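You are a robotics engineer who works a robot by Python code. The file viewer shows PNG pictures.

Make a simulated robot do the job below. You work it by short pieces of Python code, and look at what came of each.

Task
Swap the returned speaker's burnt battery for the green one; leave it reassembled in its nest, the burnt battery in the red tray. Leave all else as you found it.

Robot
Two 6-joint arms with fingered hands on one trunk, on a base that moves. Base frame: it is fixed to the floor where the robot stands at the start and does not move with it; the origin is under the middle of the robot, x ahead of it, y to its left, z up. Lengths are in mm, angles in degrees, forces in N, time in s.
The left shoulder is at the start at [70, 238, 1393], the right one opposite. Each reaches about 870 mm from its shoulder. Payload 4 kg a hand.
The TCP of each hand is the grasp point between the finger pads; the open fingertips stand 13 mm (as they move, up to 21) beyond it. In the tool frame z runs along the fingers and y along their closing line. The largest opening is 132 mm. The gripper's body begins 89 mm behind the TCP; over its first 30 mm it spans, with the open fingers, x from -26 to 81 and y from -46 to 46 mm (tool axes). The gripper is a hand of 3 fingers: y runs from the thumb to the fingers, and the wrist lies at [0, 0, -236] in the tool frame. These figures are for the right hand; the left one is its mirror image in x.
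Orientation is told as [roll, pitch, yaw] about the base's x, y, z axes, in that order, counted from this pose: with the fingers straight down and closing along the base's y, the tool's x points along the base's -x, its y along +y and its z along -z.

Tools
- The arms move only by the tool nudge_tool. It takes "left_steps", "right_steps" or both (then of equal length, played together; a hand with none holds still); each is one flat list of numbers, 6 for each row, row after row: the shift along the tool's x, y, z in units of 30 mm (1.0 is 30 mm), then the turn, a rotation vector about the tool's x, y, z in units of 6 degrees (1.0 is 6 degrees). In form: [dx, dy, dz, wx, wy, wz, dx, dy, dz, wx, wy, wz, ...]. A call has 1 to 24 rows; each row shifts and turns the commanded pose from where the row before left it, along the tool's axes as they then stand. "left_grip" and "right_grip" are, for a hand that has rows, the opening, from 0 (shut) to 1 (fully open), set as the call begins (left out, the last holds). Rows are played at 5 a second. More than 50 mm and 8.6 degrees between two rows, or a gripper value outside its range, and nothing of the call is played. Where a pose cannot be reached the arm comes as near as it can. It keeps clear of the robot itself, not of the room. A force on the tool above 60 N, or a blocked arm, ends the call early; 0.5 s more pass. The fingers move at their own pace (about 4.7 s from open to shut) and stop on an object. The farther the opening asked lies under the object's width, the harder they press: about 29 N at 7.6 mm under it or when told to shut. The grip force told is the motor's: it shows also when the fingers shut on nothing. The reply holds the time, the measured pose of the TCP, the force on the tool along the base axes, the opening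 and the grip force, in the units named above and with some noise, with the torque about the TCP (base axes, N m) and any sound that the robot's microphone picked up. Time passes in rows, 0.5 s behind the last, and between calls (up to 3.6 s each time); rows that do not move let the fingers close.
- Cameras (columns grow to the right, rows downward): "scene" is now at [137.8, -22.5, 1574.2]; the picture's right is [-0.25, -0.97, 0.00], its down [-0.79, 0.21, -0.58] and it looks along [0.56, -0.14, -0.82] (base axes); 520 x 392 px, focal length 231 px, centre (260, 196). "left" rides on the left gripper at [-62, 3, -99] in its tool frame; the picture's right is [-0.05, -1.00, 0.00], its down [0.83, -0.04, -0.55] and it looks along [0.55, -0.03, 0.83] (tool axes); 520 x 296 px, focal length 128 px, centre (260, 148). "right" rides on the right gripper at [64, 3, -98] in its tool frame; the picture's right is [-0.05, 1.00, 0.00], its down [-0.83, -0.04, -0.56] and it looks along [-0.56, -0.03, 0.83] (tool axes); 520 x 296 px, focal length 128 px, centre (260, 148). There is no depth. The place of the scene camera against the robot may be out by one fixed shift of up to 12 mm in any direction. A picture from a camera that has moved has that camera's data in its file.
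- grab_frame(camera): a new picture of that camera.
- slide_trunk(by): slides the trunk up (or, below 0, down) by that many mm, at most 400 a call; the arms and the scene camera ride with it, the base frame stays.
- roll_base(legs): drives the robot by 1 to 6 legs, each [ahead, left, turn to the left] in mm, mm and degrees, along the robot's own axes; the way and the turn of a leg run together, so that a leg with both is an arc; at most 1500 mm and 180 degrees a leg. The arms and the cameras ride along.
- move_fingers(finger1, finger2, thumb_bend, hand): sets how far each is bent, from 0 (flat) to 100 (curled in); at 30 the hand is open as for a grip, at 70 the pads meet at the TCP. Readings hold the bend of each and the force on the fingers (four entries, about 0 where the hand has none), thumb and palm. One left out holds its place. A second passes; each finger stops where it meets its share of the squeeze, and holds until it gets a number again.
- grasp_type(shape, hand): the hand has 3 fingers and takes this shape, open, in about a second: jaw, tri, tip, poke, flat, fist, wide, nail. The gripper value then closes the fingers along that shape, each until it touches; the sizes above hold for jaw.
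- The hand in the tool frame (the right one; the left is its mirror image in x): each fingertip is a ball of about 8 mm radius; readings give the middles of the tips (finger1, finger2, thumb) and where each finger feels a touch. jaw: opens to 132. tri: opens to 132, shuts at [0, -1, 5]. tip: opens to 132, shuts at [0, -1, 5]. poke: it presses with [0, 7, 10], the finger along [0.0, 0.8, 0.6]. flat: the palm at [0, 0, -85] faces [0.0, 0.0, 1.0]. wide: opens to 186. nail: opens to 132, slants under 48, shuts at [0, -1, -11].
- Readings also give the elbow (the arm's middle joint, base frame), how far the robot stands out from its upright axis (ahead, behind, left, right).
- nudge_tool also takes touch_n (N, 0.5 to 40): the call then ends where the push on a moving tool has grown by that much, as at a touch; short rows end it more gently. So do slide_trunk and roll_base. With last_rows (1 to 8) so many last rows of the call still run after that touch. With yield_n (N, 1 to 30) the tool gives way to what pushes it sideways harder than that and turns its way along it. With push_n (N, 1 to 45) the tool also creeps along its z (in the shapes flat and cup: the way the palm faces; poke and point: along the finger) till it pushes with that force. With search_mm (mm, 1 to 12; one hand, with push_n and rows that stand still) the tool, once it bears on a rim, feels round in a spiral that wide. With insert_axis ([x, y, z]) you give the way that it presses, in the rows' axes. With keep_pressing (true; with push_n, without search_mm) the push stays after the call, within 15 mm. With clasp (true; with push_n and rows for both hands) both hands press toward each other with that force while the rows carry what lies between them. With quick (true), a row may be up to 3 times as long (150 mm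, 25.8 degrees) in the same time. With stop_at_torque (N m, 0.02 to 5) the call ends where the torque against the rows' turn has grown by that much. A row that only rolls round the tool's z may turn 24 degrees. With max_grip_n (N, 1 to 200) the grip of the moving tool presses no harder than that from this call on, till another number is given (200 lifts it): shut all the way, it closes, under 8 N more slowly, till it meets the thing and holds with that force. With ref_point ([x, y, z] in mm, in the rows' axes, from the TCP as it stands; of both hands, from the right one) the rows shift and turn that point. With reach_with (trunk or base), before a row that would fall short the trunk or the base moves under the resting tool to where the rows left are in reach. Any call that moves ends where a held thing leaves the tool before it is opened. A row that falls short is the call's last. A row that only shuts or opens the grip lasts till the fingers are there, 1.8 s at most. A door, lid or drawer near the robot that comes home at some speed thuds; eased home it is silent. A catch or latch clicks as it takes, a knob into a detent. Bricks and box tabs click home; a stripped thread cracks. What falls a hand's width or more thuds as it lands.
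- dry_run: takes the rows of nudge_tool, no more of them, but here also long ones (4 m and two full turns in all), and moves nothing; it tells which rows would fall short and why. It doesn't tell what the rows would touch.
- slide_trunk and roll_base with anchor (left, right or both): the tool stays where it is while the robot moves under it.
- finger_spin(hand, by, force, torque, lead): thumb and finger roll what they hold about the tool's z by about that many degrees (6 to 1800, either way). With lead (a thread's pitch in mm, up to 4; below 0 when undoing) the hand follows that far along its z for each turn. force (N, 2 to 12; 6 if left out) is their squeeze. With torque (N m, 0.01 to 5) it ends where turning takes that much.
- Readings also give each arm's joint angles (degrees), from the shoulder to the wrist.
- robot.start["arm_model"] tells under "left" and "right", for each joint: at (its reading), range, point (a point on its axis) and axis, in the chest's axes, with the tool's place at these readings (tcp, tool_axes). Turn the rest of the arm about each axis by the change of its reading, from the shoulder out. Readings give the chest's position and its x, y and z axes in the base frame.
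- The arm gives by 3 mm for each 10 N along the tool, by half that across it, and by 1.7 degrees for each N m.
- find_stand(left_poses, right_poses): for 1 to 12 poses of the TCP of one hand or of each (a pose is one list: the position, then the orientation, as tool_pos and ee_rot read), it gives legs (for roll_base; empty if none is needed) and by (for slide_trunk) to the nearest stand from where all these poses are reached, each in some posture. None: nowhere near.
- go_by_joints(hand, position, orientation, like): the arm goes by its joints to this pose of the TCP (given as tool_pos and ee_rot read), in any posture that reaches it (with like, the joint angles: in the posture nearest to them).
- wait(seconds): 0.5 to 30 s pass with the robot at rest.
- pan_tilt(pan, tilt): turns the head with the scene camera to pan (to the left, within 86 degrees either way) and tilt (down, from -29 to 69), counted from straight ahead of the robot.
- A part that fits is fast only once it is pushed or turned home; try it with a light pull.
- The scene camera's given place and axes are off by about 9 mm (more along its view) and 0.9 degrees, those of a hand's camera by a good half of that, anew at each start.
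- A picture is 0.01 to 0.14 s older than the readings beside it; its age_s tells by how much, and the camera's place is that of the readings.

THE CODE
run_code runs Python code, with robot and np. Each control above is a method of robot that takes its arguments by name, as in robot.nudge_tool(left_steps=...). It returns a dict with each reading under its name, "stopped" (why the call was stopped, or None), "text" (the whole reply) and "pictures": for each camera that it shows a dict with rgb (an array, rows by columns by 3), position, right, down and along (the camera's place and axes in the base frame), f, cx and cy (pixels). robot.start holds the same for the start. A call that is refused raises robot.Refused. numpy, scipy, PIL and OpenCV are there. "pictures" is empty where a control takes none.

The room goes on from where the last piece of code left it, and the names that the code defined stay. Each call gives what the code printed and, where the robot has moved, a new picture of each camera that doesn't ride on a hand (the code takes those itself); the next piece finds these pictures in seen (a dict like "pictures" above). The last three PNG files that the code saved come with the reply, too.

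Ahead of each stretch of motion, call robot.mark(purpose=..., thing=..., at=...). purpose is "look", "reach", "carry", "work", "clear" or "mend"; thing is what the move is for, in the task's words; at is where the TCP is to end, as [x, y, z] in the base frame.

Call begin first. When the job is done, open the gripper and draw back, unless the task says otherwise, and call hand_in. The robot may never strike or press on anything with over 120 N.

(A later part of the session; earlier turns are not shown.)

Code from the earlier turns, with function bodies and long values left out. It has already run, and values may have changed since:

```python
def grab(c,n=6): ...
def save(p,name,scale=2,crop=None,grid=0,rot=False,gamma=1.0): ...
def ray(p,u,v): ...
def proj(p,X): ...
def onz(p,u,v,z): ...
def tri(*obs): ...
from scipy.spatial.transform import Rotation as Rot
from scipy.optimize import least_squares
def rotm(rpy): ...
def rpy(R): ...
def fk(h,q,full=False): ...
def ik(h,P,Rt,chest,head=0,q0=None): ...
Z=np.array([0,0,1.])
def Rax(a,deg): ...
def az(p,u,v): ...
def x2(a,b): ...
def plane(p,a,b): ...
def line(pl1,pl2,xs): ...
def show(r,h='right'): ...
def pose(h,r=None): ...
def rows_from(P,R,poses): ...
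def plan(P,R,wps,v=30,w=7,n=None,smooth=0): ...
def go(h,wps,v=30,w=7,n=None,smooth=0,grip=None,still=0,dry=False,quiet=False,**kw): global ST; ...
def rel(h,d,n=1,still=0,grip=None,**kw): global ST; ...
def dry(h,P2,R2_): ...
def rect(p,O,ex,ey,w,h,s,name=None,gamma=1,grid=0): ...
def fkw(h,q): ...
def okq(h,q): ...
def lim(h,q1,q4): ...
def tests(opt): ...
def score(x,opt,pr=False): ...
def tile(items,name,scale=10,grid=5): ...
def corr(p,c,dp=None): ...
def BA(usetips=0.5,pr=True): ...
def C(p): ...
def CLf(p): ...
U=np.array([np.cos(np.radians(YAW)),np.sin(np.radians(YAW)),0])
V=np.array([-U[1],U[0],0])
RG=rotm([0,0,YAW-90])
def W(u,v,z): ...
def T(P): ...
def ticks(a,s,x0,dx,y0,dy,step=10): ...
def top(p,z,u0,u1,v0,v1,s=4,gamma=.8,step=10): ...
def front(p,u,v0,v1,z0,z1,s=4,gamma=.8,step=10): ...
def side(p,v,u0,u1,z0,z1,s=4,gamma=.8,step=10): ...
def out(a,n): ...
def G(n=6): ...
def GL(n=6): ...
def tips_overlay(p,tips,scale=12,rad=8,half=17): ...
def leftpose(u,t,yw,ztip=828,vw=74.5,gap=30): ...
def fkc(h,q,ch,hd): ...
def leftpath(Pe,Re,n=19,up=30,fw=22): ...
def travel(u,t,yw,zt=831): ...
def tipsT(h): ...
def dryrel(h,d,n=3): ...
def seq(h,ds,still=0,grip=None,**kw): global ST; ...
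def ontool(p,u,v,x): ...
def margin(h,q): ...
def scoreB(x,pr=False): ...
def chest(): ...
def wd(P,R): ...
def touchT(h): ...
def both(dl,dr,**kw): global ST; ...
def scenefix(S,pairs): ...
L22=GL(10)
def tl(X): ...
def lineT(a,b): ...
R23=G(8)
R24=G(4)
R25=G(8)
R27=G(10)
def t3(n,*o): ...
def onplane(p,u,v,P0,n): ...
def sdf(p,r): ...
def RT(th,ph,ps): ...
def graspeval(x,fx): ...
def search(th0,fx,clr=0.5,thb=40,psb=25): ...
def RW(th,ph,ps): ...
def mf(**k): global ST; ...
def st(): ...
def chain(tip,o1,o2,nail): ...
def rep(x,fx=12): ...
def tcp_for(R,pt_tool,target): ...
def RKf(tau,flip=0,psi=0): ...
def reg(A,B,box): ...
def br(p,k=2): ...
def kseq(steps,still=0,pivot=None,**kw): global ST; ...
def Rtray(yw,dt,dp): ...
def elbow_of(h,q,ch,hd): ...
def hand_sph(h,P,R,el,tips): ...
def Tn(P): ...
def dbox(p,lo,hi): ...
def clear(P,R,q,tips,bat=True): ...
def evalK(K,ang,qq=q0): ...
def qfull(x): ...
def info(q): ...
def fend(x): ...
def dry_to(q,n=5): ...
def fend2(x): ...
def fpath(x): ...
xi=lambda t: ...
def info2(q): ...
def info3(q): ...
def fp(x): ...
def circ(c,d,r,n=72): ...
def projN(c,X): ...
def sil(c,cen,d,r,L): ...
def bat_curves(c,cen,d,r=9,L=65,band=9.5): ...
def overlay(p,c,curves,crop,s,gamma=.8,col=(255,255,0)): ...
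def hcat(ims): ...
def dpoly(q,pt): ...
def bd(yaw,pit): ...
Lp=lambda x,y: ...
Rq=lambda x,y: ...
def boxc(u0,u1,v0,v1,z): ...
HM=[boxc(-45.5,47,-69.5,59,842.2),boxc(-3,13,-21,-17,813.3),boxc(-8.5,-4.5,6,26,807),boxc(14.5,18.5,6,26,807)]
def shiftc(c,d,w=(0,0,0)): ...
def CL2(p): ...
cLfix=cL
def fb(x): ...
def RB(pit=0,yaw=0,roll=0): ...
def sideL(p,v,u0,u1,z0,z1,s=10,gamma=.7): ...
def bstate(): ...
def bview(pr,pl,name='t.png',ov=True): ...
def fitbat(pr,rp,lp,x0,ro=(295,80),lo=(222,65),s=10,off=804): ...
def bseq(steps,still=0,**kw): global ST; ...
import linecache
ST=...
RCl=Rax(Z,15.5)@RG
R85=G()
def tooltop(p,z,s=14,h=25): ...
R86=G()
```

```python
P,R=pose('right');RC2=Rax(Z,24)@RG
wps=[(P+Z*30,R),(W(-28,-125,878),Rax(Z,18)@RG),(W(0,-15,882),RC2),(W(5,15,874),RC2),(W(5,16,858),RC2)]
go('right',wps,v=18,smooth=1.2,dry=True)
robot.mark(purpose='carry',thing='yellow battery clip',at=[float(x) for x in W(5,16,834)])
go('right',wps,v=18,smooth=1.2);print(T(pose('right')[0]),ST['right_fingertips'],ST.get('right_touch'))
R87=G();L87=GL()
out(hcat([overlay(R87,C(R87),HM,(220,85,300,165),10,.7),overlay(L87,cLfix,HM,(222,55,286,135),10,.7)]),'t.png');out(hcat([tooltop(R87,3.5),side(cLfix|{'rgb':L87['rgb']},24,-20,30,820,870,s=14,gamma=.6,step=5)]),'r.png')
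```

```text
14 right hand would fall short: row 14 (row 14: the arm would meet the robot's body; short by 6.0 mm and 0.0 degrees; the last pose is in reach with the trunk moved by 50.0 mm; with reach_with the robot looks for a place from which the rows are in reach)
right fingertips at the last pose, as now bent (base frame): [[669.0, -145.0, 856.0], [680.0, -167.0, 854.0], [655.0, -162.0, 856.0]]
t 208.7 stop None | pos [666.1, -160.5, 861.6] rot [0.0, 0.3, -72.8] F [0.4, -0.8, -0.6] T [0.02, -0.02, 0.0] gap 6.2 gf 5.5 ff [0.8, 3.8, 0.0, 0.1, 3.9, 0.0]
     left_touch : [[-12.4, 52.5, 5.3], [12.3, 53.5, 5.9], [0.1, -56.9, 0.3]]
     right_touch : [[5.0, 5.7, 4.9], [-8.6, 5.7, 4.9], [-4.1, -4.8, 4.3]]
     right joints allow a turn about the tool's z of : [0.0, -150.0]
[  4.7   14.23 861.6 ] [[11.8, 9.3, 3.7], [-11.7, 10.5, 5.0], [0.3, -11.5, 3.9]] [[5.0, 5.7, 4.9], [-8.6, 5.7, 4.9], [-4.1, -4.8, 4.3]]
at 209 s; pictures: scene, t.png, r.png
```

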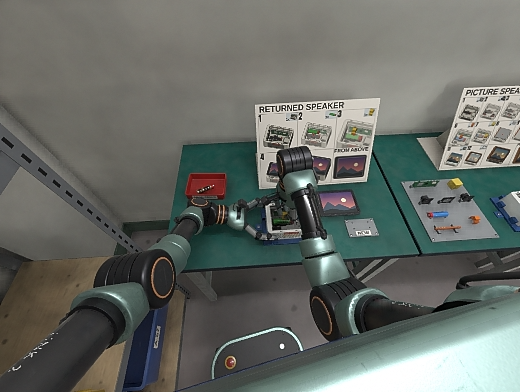

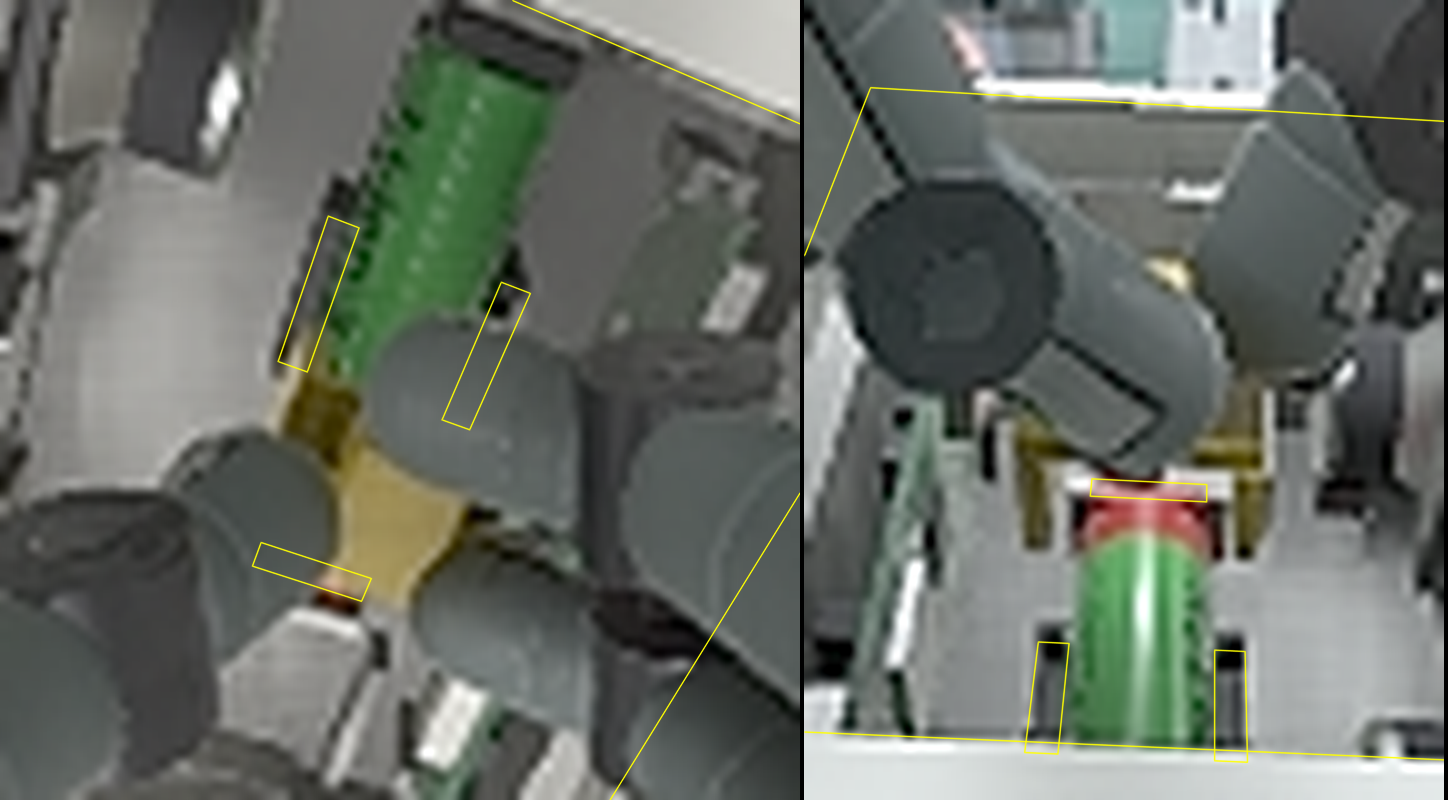

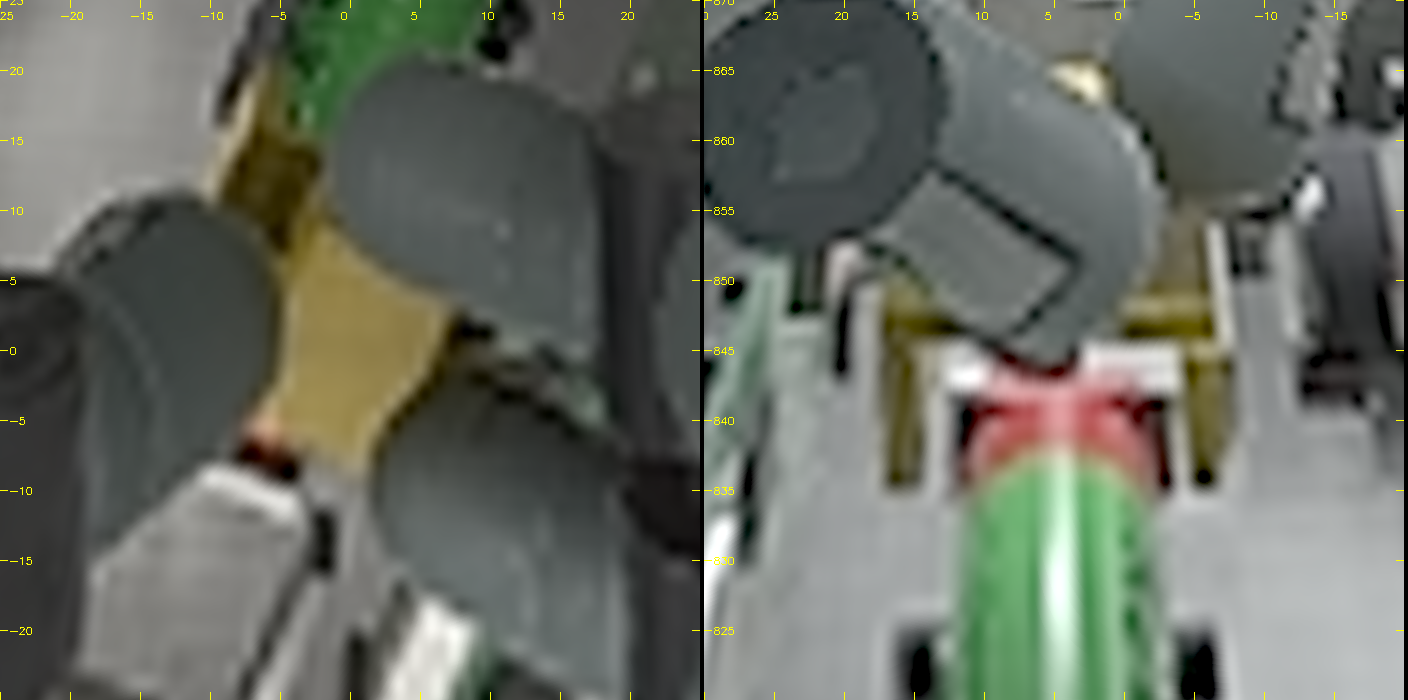

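```python
print(ST['right_joint angles'],ST['left_joint angles'],ST['chest position'])
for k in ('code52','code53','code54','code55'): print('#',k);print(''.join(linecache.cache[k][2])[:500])
P,R=pose('right')
def dr(wps,v=6):
    return robot.dry_run(right_steps=rows_from(P,R,plan(P,R,wps,v=v,w=5)))['text'].split('\n')[0][:230]
print('down',dr([(W(5,16,834),R)]))
for yw in (0,15,30,40): print(yw,dr([(W(5,0,860),Rax(Z,yw)@RG),(W(5,0,845),Rax(Z,yw)@RG),(W(5,16,845),Rax(Z,yw)@RG),(W(5,16,834),Rax(Z,yw)@RG)]))
S87=grab('scene',6);save(S87,'s.png',8,crop=(210,140,340,250))
```

```text
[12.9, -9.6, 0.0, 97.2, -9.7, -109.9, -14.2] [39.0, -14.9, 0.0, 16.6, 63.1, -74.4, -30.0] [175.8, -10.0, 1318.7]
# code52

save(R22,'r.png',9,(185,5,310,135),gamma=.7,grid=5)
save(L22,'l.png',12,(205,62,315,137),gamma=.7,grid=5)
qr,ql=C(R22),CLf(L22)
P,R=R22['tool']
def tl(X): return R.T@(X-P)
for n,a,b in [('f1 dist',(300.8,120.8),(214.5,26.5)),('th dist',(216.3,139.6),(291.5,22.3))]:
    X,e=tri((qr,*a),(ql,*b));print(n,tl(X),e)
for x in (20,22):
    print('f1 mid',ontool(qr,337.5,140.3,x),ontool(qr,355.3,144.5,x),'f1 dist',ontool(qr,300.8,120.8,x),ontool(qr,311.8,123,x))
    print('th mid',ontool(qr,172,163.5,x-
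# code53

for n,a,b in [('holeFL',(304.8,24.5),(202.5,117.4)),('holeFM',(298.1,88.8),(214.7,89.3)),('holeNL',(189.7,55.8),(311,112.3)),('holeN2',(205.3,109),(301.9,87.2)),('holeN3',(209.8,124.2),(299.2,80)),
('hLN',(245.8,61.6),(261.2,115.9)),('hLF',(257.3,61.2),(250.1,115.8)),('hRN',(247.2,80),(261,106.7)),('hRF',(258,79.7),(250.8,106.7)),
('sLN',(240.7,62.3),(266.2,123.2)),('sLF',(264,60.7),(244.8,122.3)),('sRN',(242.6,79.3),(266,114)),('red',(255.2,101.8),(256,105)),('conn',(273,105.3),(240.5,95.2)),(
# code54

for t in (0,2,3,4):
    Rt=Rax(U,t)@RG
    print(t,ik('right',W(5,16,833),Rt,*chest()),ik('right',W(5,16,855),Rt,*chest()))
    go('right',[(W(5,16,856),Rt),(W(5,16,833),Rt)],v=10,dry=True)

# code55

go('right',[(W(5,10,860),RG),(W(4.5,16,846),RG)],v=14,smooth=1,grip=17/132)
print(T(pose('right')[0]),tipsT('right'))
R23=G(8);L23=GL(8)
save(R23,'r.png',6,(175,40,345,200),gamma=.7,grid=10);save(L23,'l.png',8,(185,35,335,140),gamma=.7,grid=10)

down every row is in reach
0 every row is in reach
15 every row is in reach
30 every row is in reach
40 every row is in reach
at 209 s; pictures: scene, s.png
```

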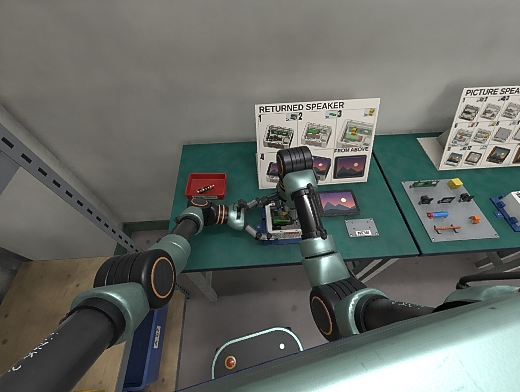

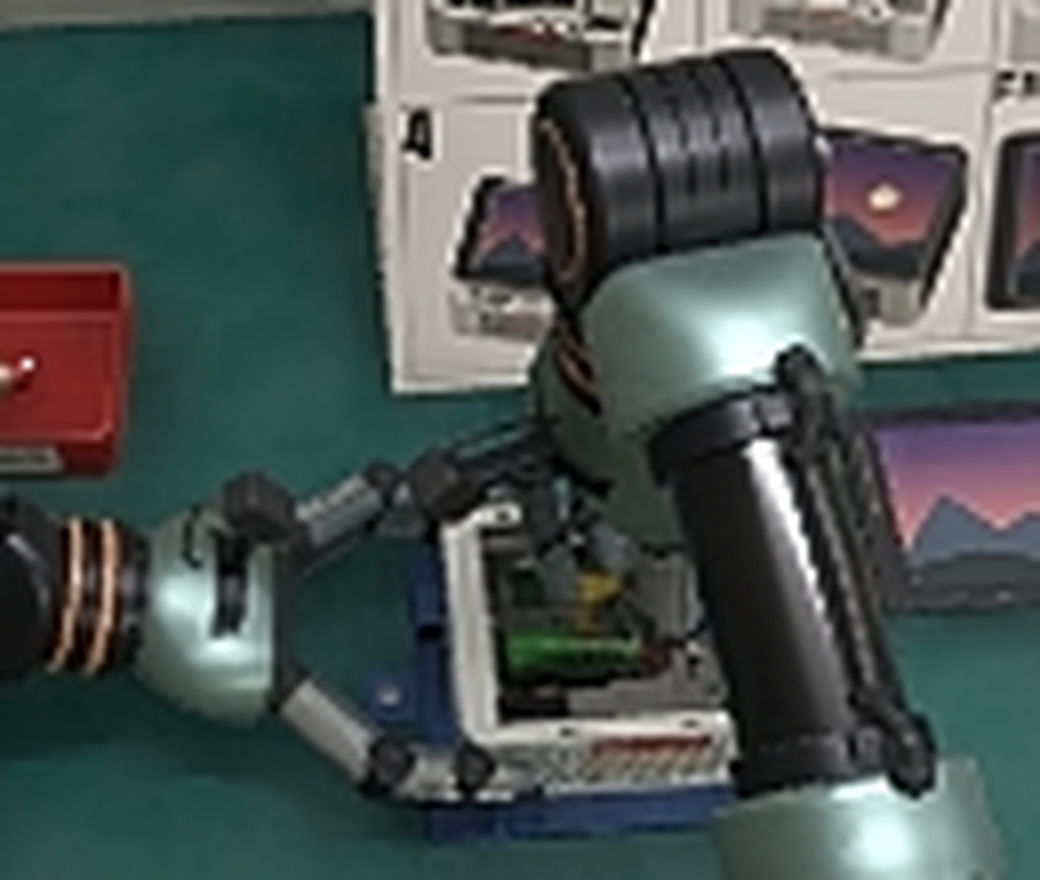

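```python
def clipX(x,p):
    Rm=Rot.from_rotvec(np.radians(x[3]*U+x[4]*V+x[5]*Z)).as_matrix();p=np.atleast_2d(p);return W(*x[:3])+(Rm@(np.c_[U,V,Z]@p.T)).T
def clip_curves(x,H=24.5):
    prof=[(-5.9,0),(5.9,0),(5.9,-10),(12.5,-10),(12.5,-H),(9.5,-H),(9.5,-13),(-9.5,-13),(-9.5,-H),(-12.5,-H),(-12.5,-10),(-5.9,-10),(-5.9,0)]
    return [clipX(x,[(u,8,z) for u,z in prof]),clipX(x,[(-5.9,8,0),(-5.9,-8,0),(5.9,-8,0),(5.9,8,0)]),clipX(x,[(-12.5,8,-10),(-12.5,-8,-10)]),clipX(x,[(12.5,8,-10),(12.5,-8,-10)])]
xs=[5,16,830.5,0,0,0]
out(np.vstack([hcat([overlay(R23,C(R23),clip_curves(xs)+HM,(232,85,282,160),8,.6),overlay(L22,CL2(L22),clip_curves(xs)+HM,(232,70,282,145),8,.6),top(C(R27),810,-20,30,-8,42,s=12,gamma=.45,step=5)])]),'t.png')
out(hcat([top(C(R87),810,-20,30,0,60,s=12,gamma=.45,step=5),top(C(R23),810,-20,30,0,60,s=12,gamma=.45,step=5)]),'r.png')
```

```text
at 209 s; pictures: t.png, r.png
```

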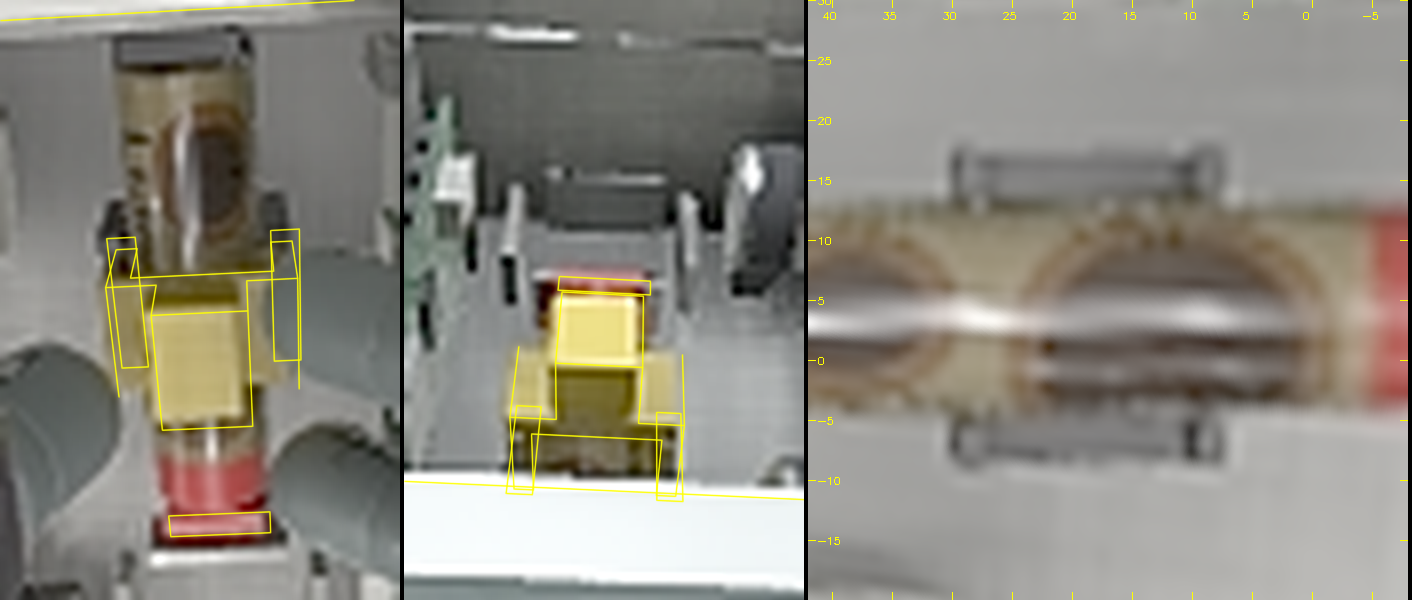

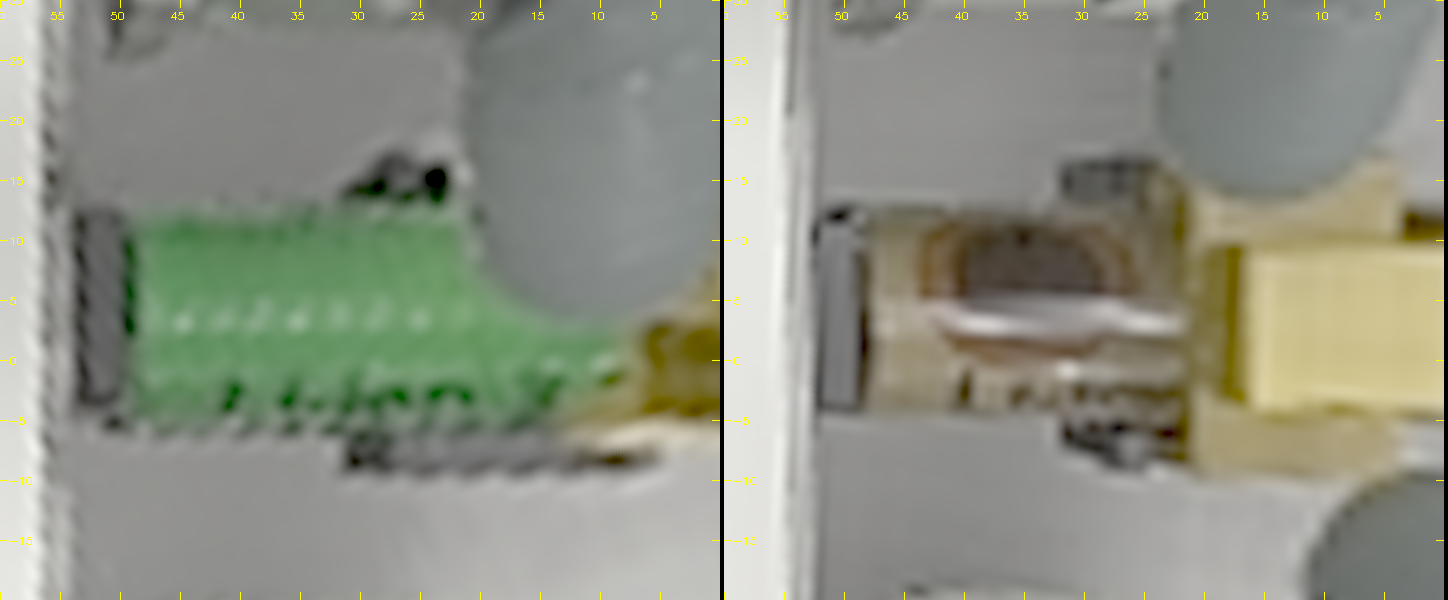

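```python
def fitclip(obs,x0):
    f=lambda x:np.r_[np.concatenate([(projN(c,clipX(x,p))[0]-px) for c,p,px in obs]),np.array(x[3:])*.03]
    s=least_squares(f,x0);print(s.x,s.fun[:-3].round(1),'leg bottom centre',T(clipX(s.x,(0,0,-24.5))[0]));return s.x
Lq=lambda x,y:np.array([222+(x-804)/10,55+y/10]);Rr=lambda x,y:np.array([220+x/10,85+y/10])
cr=shiftc(C(R87),(.8,-1.2,0))
obs=[(cLfix,(11,8,-24.5),Lq(1037,549)),(cLfix,(-11,8,-24.5),Lq(1248,558)),(cLfix,(12.3,8,-10),Lq(1016,432)),(cLfix,(-12.3,8,-10),Lq(1266,442)),
 (cr,(5.9,-8,0),Rr(408,606)),(cr,(-5.9,-8,0),Rr(322,577)),(cr,(-5.9,8,0),Rr(362,435)),(cr,(-12.3,8,-10),Rr(302,374))]
xc=fitclip(obs,[5,15,858,0,0,0])
out(hcat([overlay(R87,cr,clip_curves(xc),(235,105,285,155),14,.6),overlay(L87,cLfix,clip_curves(xc),(232,70,282,120),14,.6)]),'t.png')
out(hcat([overlay(R87,cr,[],(235,105,285,155),14,.6),overlay(L87,cLfix,[],(232,70,282,120),14,.6)]),'r.png')
```

```text
[  5.69  12.9  856.68  -2.05   1.67  -0.26] [ 0.3  0.3 -0.5 -0.  -0.   0.1 -0.1 -0.2  1.1  0.5 -1.4 -0.1  0.2 -0.1
 -0.1 -0.2] leg bottom centre [  4.98  12.03 832.21]
at 209 s; pictures: t.png, r.png
```

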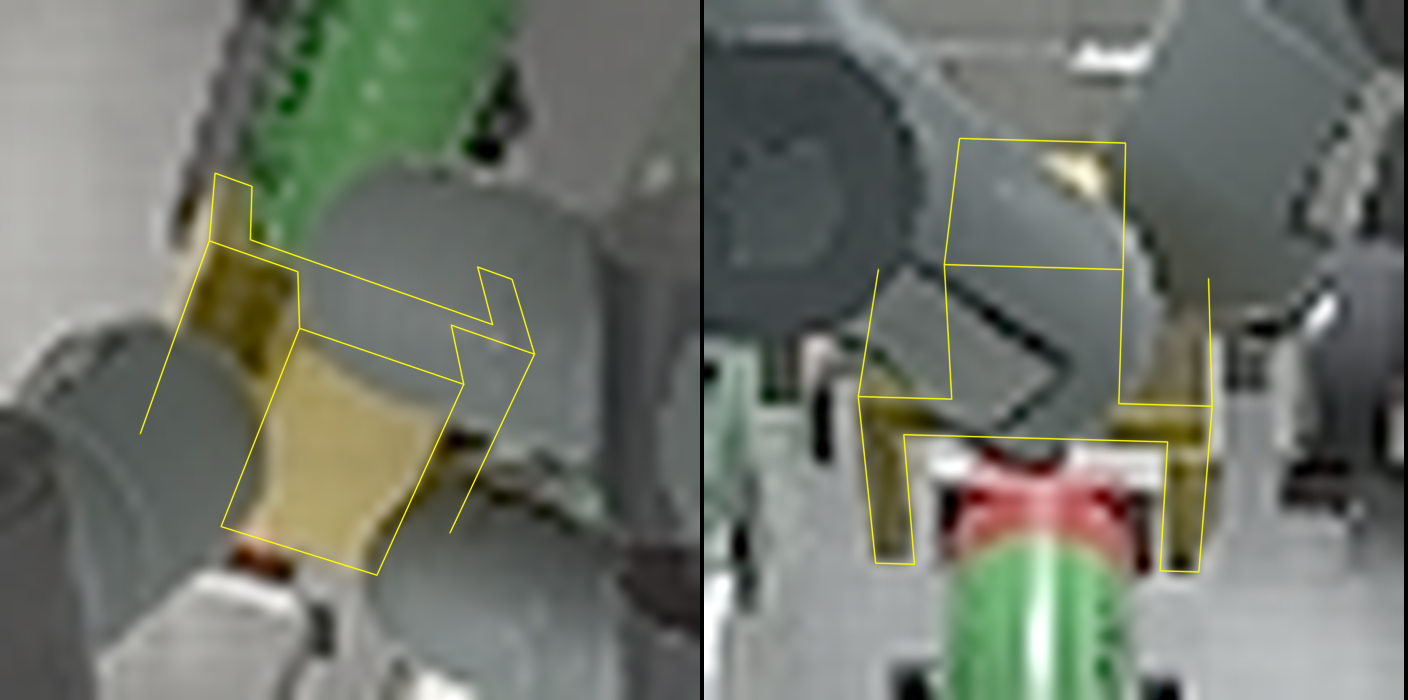

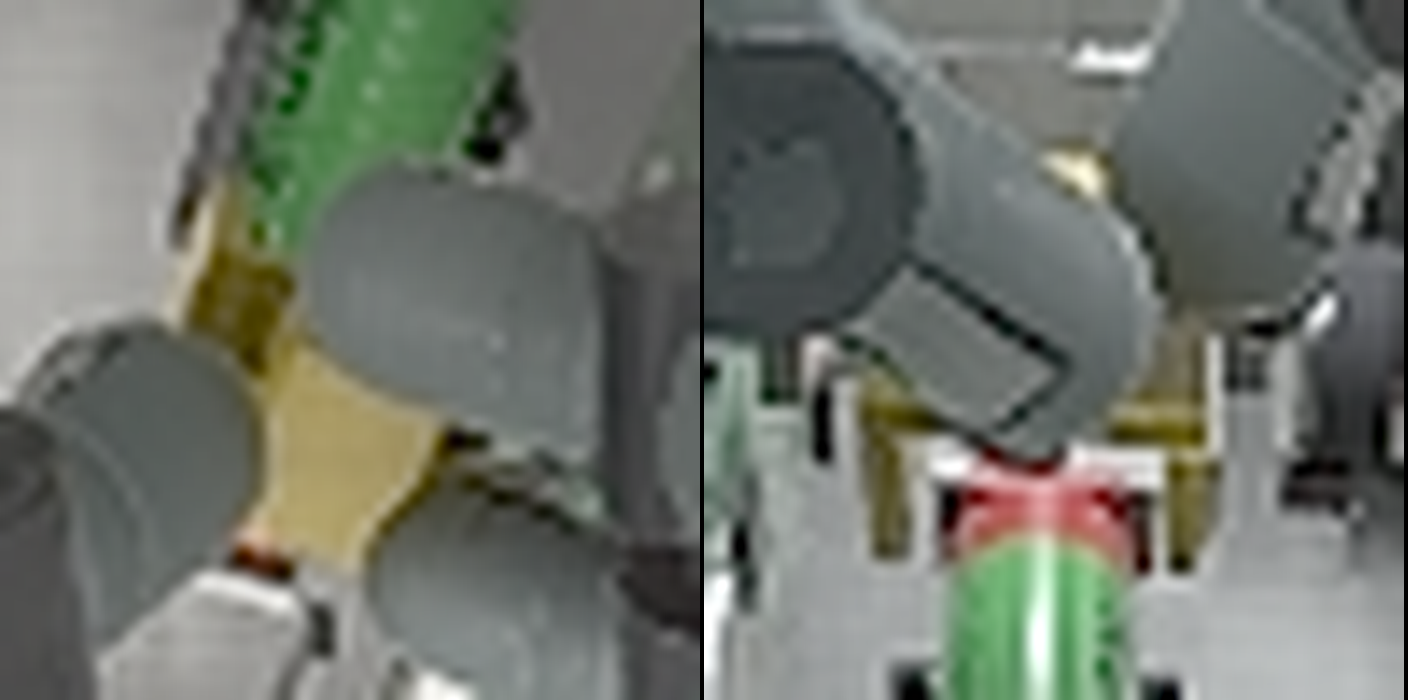

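```python
P,R=R87['tool'];KB=R.T@(clipX(xc,(0,0,-24.5))[0]-P);DB=R.T@(clipX(xc,(0,1,0))[0]-clipX(xc,(0,0,0))[0])
bseq([((0,1,-5),(1,-.5,0)),((0,1.2,-5),(1,-.5,0)),((0,.8,-4),(0,0,0))],still=1)
R88=G();L88=GL()
def cview(pr,pl,x=None,cr=None,name='r.png'):
    cv=clip_curves(x) if x is not None else []
    out(hcat([overlay(pr,cr or C(pr),cv,(235,100,285,155),14,.6),overlay(pl,cLfix,cv,(232,80,282,135),14,.6)]),name)
cview(R88,L88);out(hcat([top(C(R88),811,-20,30,0,60,s=12,gamma=.45,step=5),top(C(R23),811,-20,30,0,60,s=12,gamma=.45,step=5)]),'t.png');print(T(pose('right')[0]),ST['right_joint angles'])
```

```text
t 209.5 None None B [  3.1  16.6 817.9] yaw -0.3 pit -0.5 F [-0.5 -0.4 -0.2] ff [0.8, 4.4] tips [[11.8, 9.3, 3.7], [-11.7, 10.5, 5.0]] touch [array([  5.84,  25.22, 843.69]), array([ 11.2 ,  11.68, 841.84])]
[  2.25  17.98 847.3 ] [11.3, -8.9, 0.0, 96.7, -7.5, -106.5, -13.6]
at 210 s; pictures: scene, r.png, t.png
```

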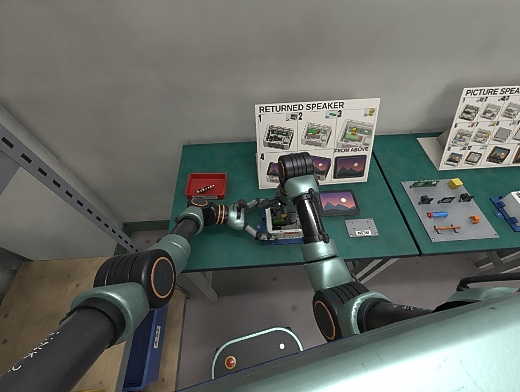

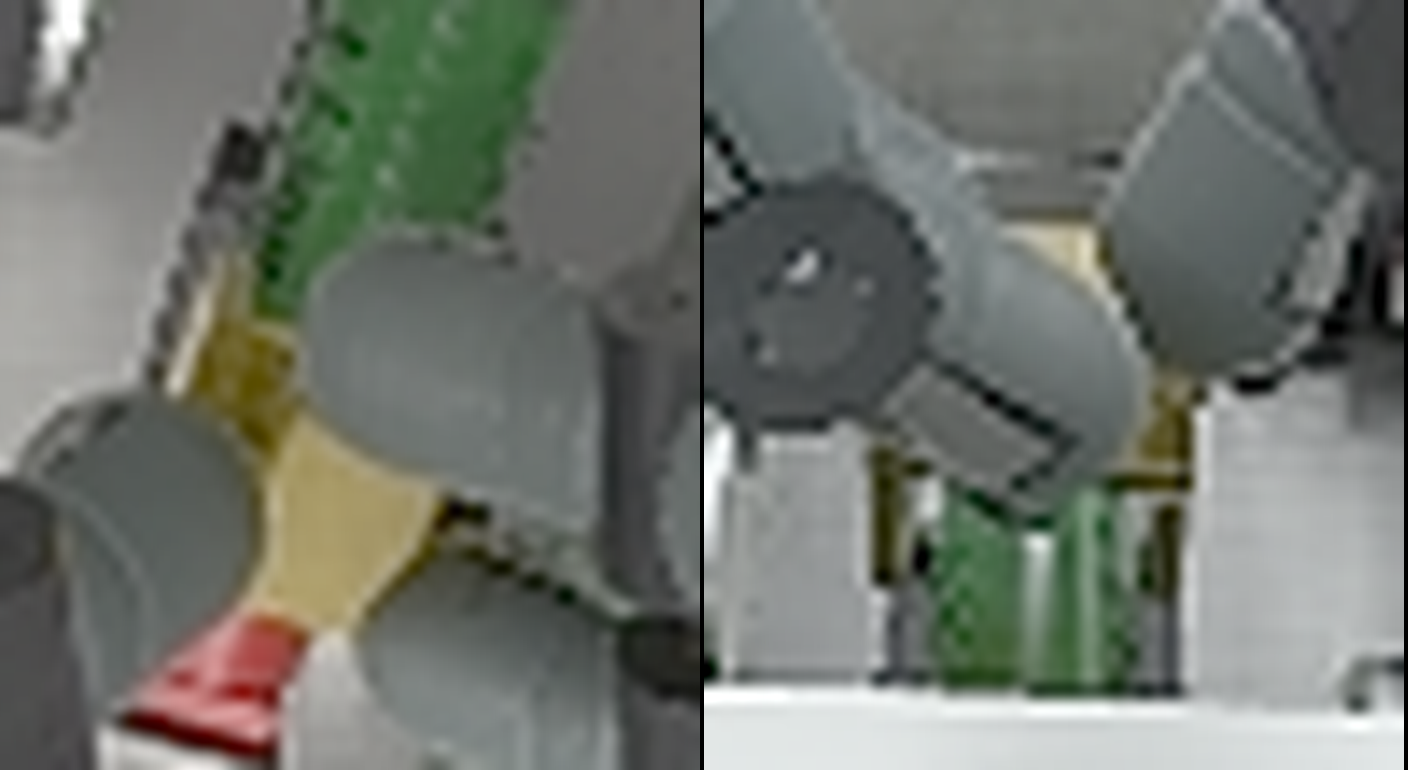

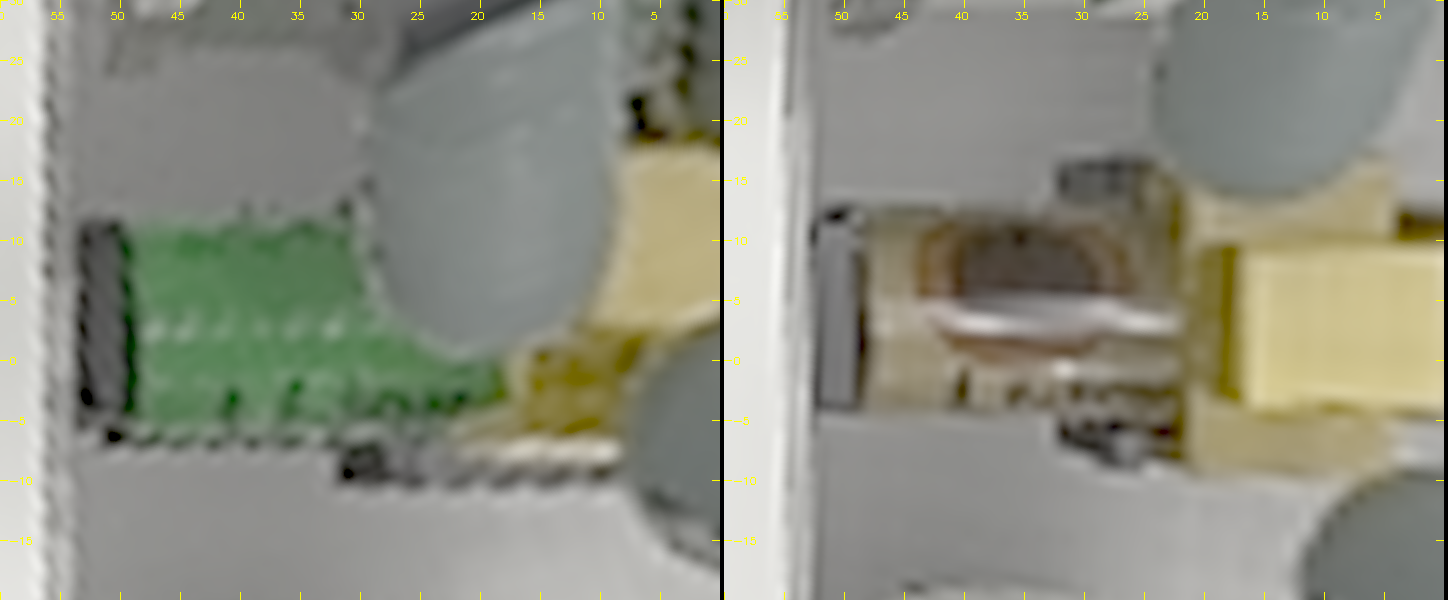

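```python
bseq([((-1.1,-.2,-1),(0,0,0))]+[((0,0,-2),(0,0,0))]*3+[((0,0,-1.5),(0,0,0))]*5,still=2,touch_n=2.5)
R89=G();L89=GL();print(T(pose('right')[0]),touchT('right'),ST['right_finger forces'])
cview(R89,L89);cview(R89,L89,[4.8,16.5,830.5,0,0,0],shiftc(C(R89),(1.7,-1,0)),'t.png')
```

```text
t 211.5 stopped in row 7 (right hand): the force on the tool changed by as much as was asked; the commanded pose now lies on the row's line, as far along as the tool got None B [  1.6  15.7 809. ] yaw -0.3 pit -0.5 F [ 0.1 -0.2  0.3] ff [1.1, 4.6] tips [[12.1, 7.9, 3.8], [-11.7, 10.5, 5.0]] touch [array([  3.63,  23.52, 833.75]), array([ 10.48,  11.46, 833.38])]
[  0.74  17.1  838.4 ] [array([  3.63,  23.52, 833.75]), array([ 10.48,  11.46, 833.38]), array([ -2.56,  13.04, 833.01])] [1.1, 4.6, 0.0, 0.0, 5.0, 0.0]
at 212 s; pictures: scene, r.png, t.png
```

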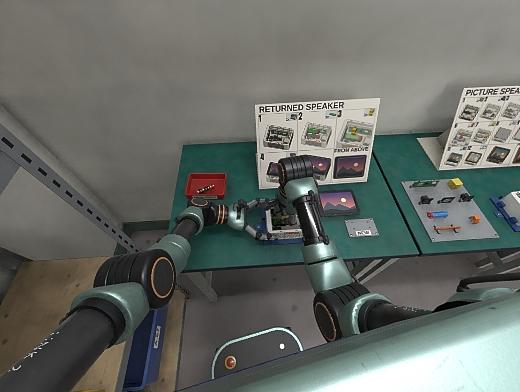

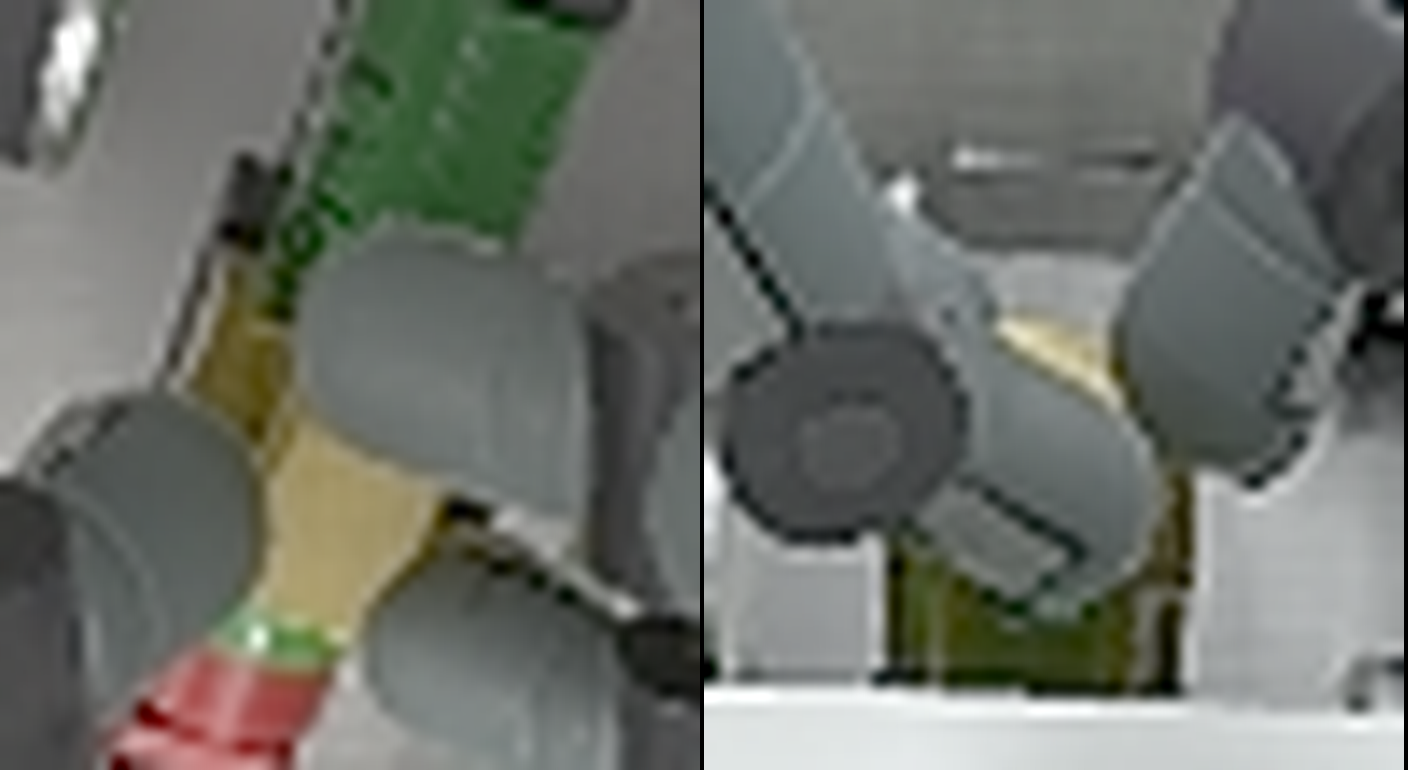

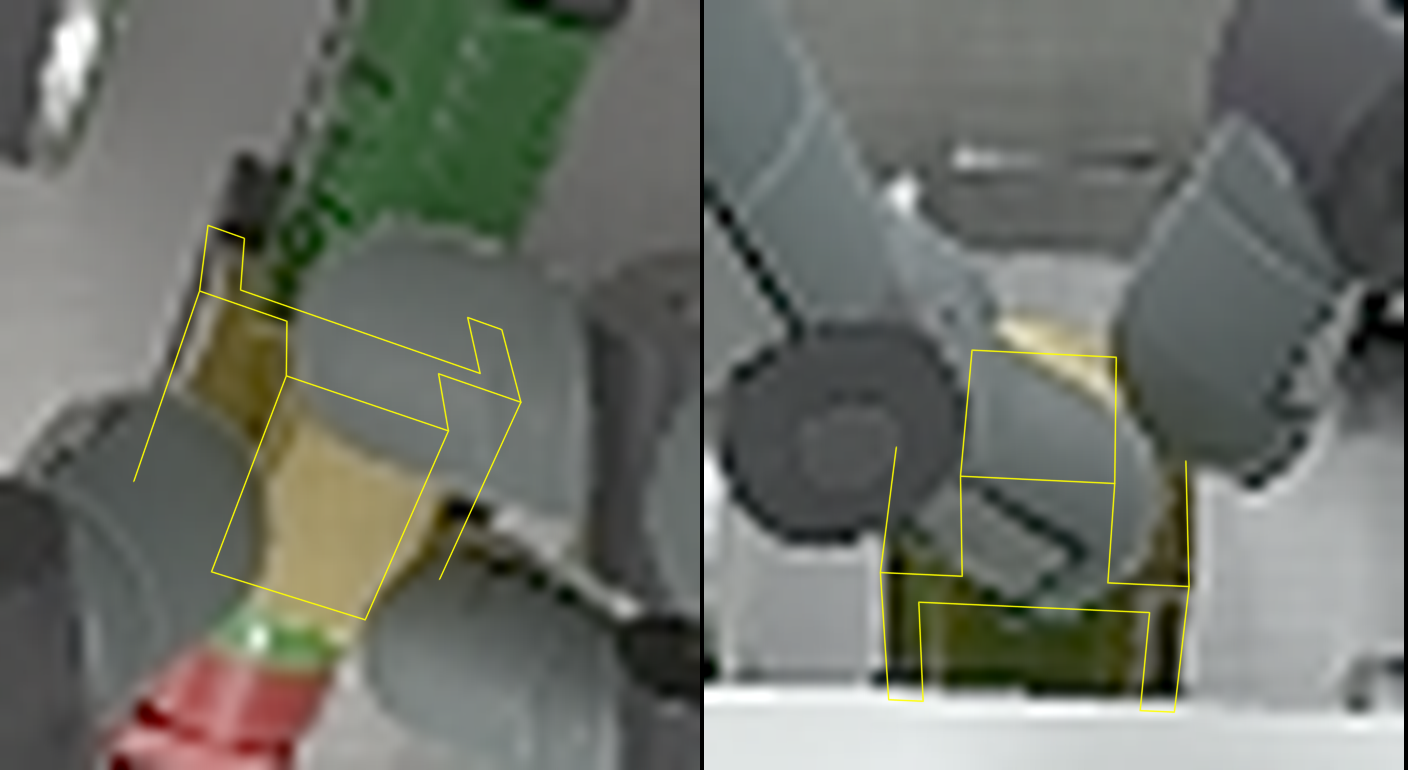

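```python
R89=G(16)
out(np.vstack([hcat([top(C(p),809,-14,20,2,58,s=12,gamma=.45,step=5) for p in (R89,R24)]),hcat([top(C(p),809,-14,20,2,58,s=12,gamma=.45,step=5) for p in (R87,R27)])]),'t.png')
print(T(C(R89)['position']),T(C(R24)['position']),T(C(R87)['position']),T(C(R27)['position']))
out(hcat([top(C(R89),833.3,-8,18,0,32,s=16,step=5),top(C(R24),830.5,-8,18,0,32,s=16,step=5)]),'r.png')
out(hcat([top(C(R89),813.3,-8,18,-28,4,s=16,step=5),top(C(R24),813.3,-8,18,-28,4,s=16,step=5)]),'l.png')
```

```text
[-18.16  70.2  942.78] [ 10.53  73.12 938.58] [-15.12  69.97 965.  ] [  7.3   34.8  989.29]
at 212 s; pictures: t.png, r.png, l.png
```

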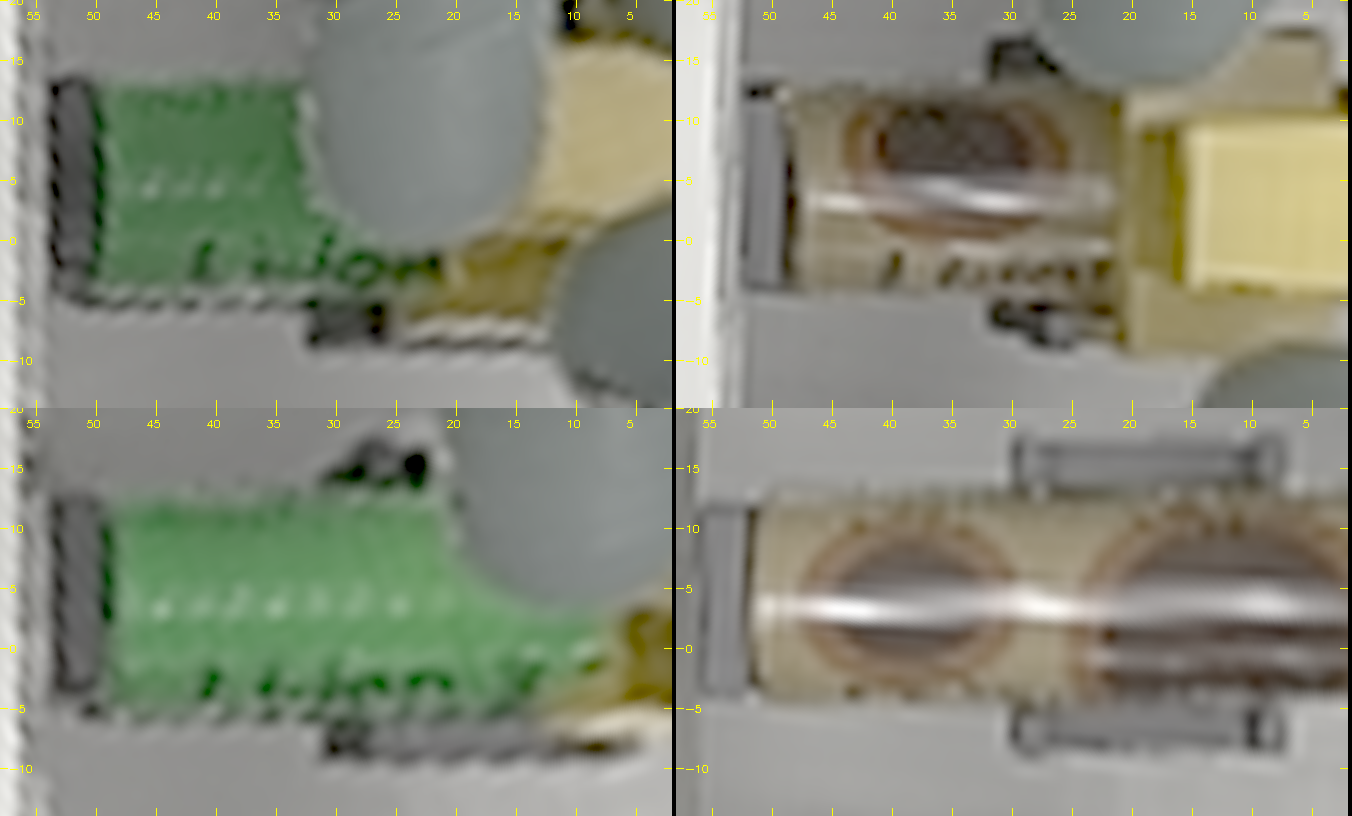

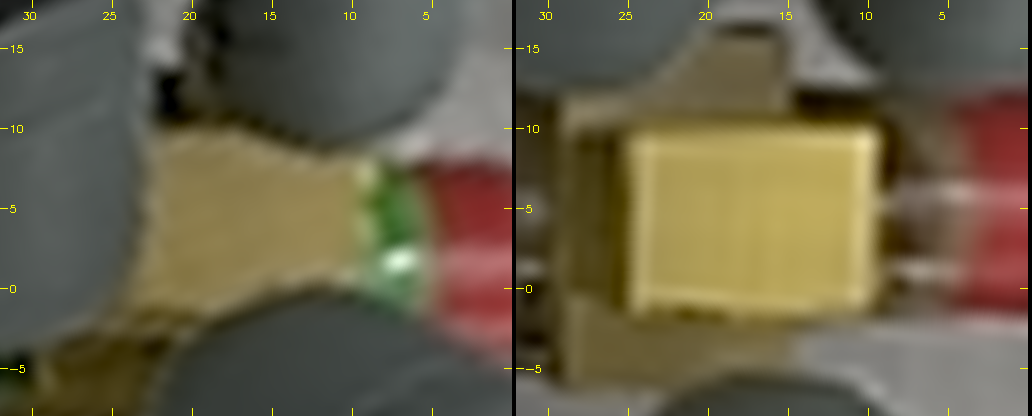

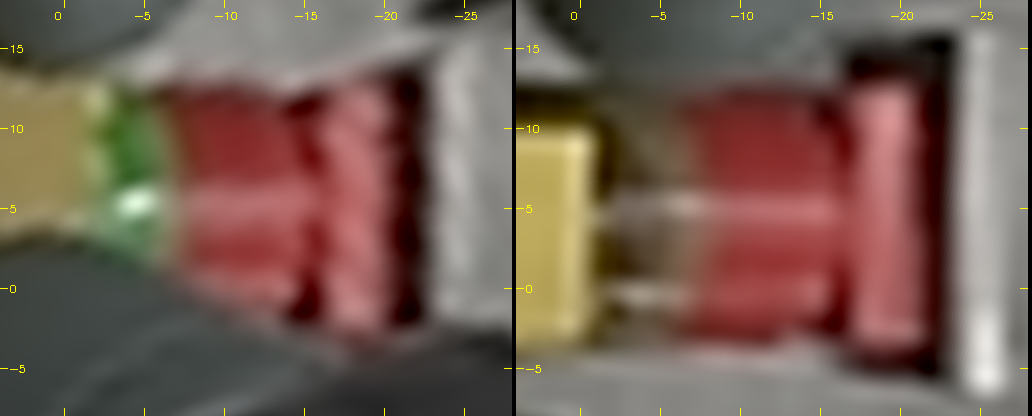

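```python
robot.mark(purpose='work',thing='yellow battery clip',at=[float(x) for x in pose('right')[0]+V*1.2-Z*4])
bseq([((0,.35,0),(0,0,0))]*4,still=3,push_n=2)
R90=G(10);L90=GL();print(T(pose('right')[0]),touchT('right'),ST['right_finger forces'])
cview(R90,L90);out(hcat([top(C(p),809,-14,20,2,58,s=12,gamma=.45,step=5) for p in (R89,R90)]),'t.png')
```

```text
t 213.2 None snap B [  4.   17.  805.7] yaw -0.4 pit -0.5 F [-0.  -0.2  1. ] ff [0.8, 5.0] tips [[12.1, 7.9, 3.8], [-11.7, 10.5, 5.0]] touch [array([  5.8 ,  24.92, 829.85]), array([ 12.73,  13.11, 829.71])]
[  3.1   18.48 835.1 ] [array([  5.8 ,  24.92, 829.85]), array([ 12.73,  13.11, 829.71]), array([ -0.04,  14.26, 830.41])] [0.8, 5.0, 0.0, 0.0, 4.2, 0.0]
at 213 s; pictures: scene, r.png, t.png
```

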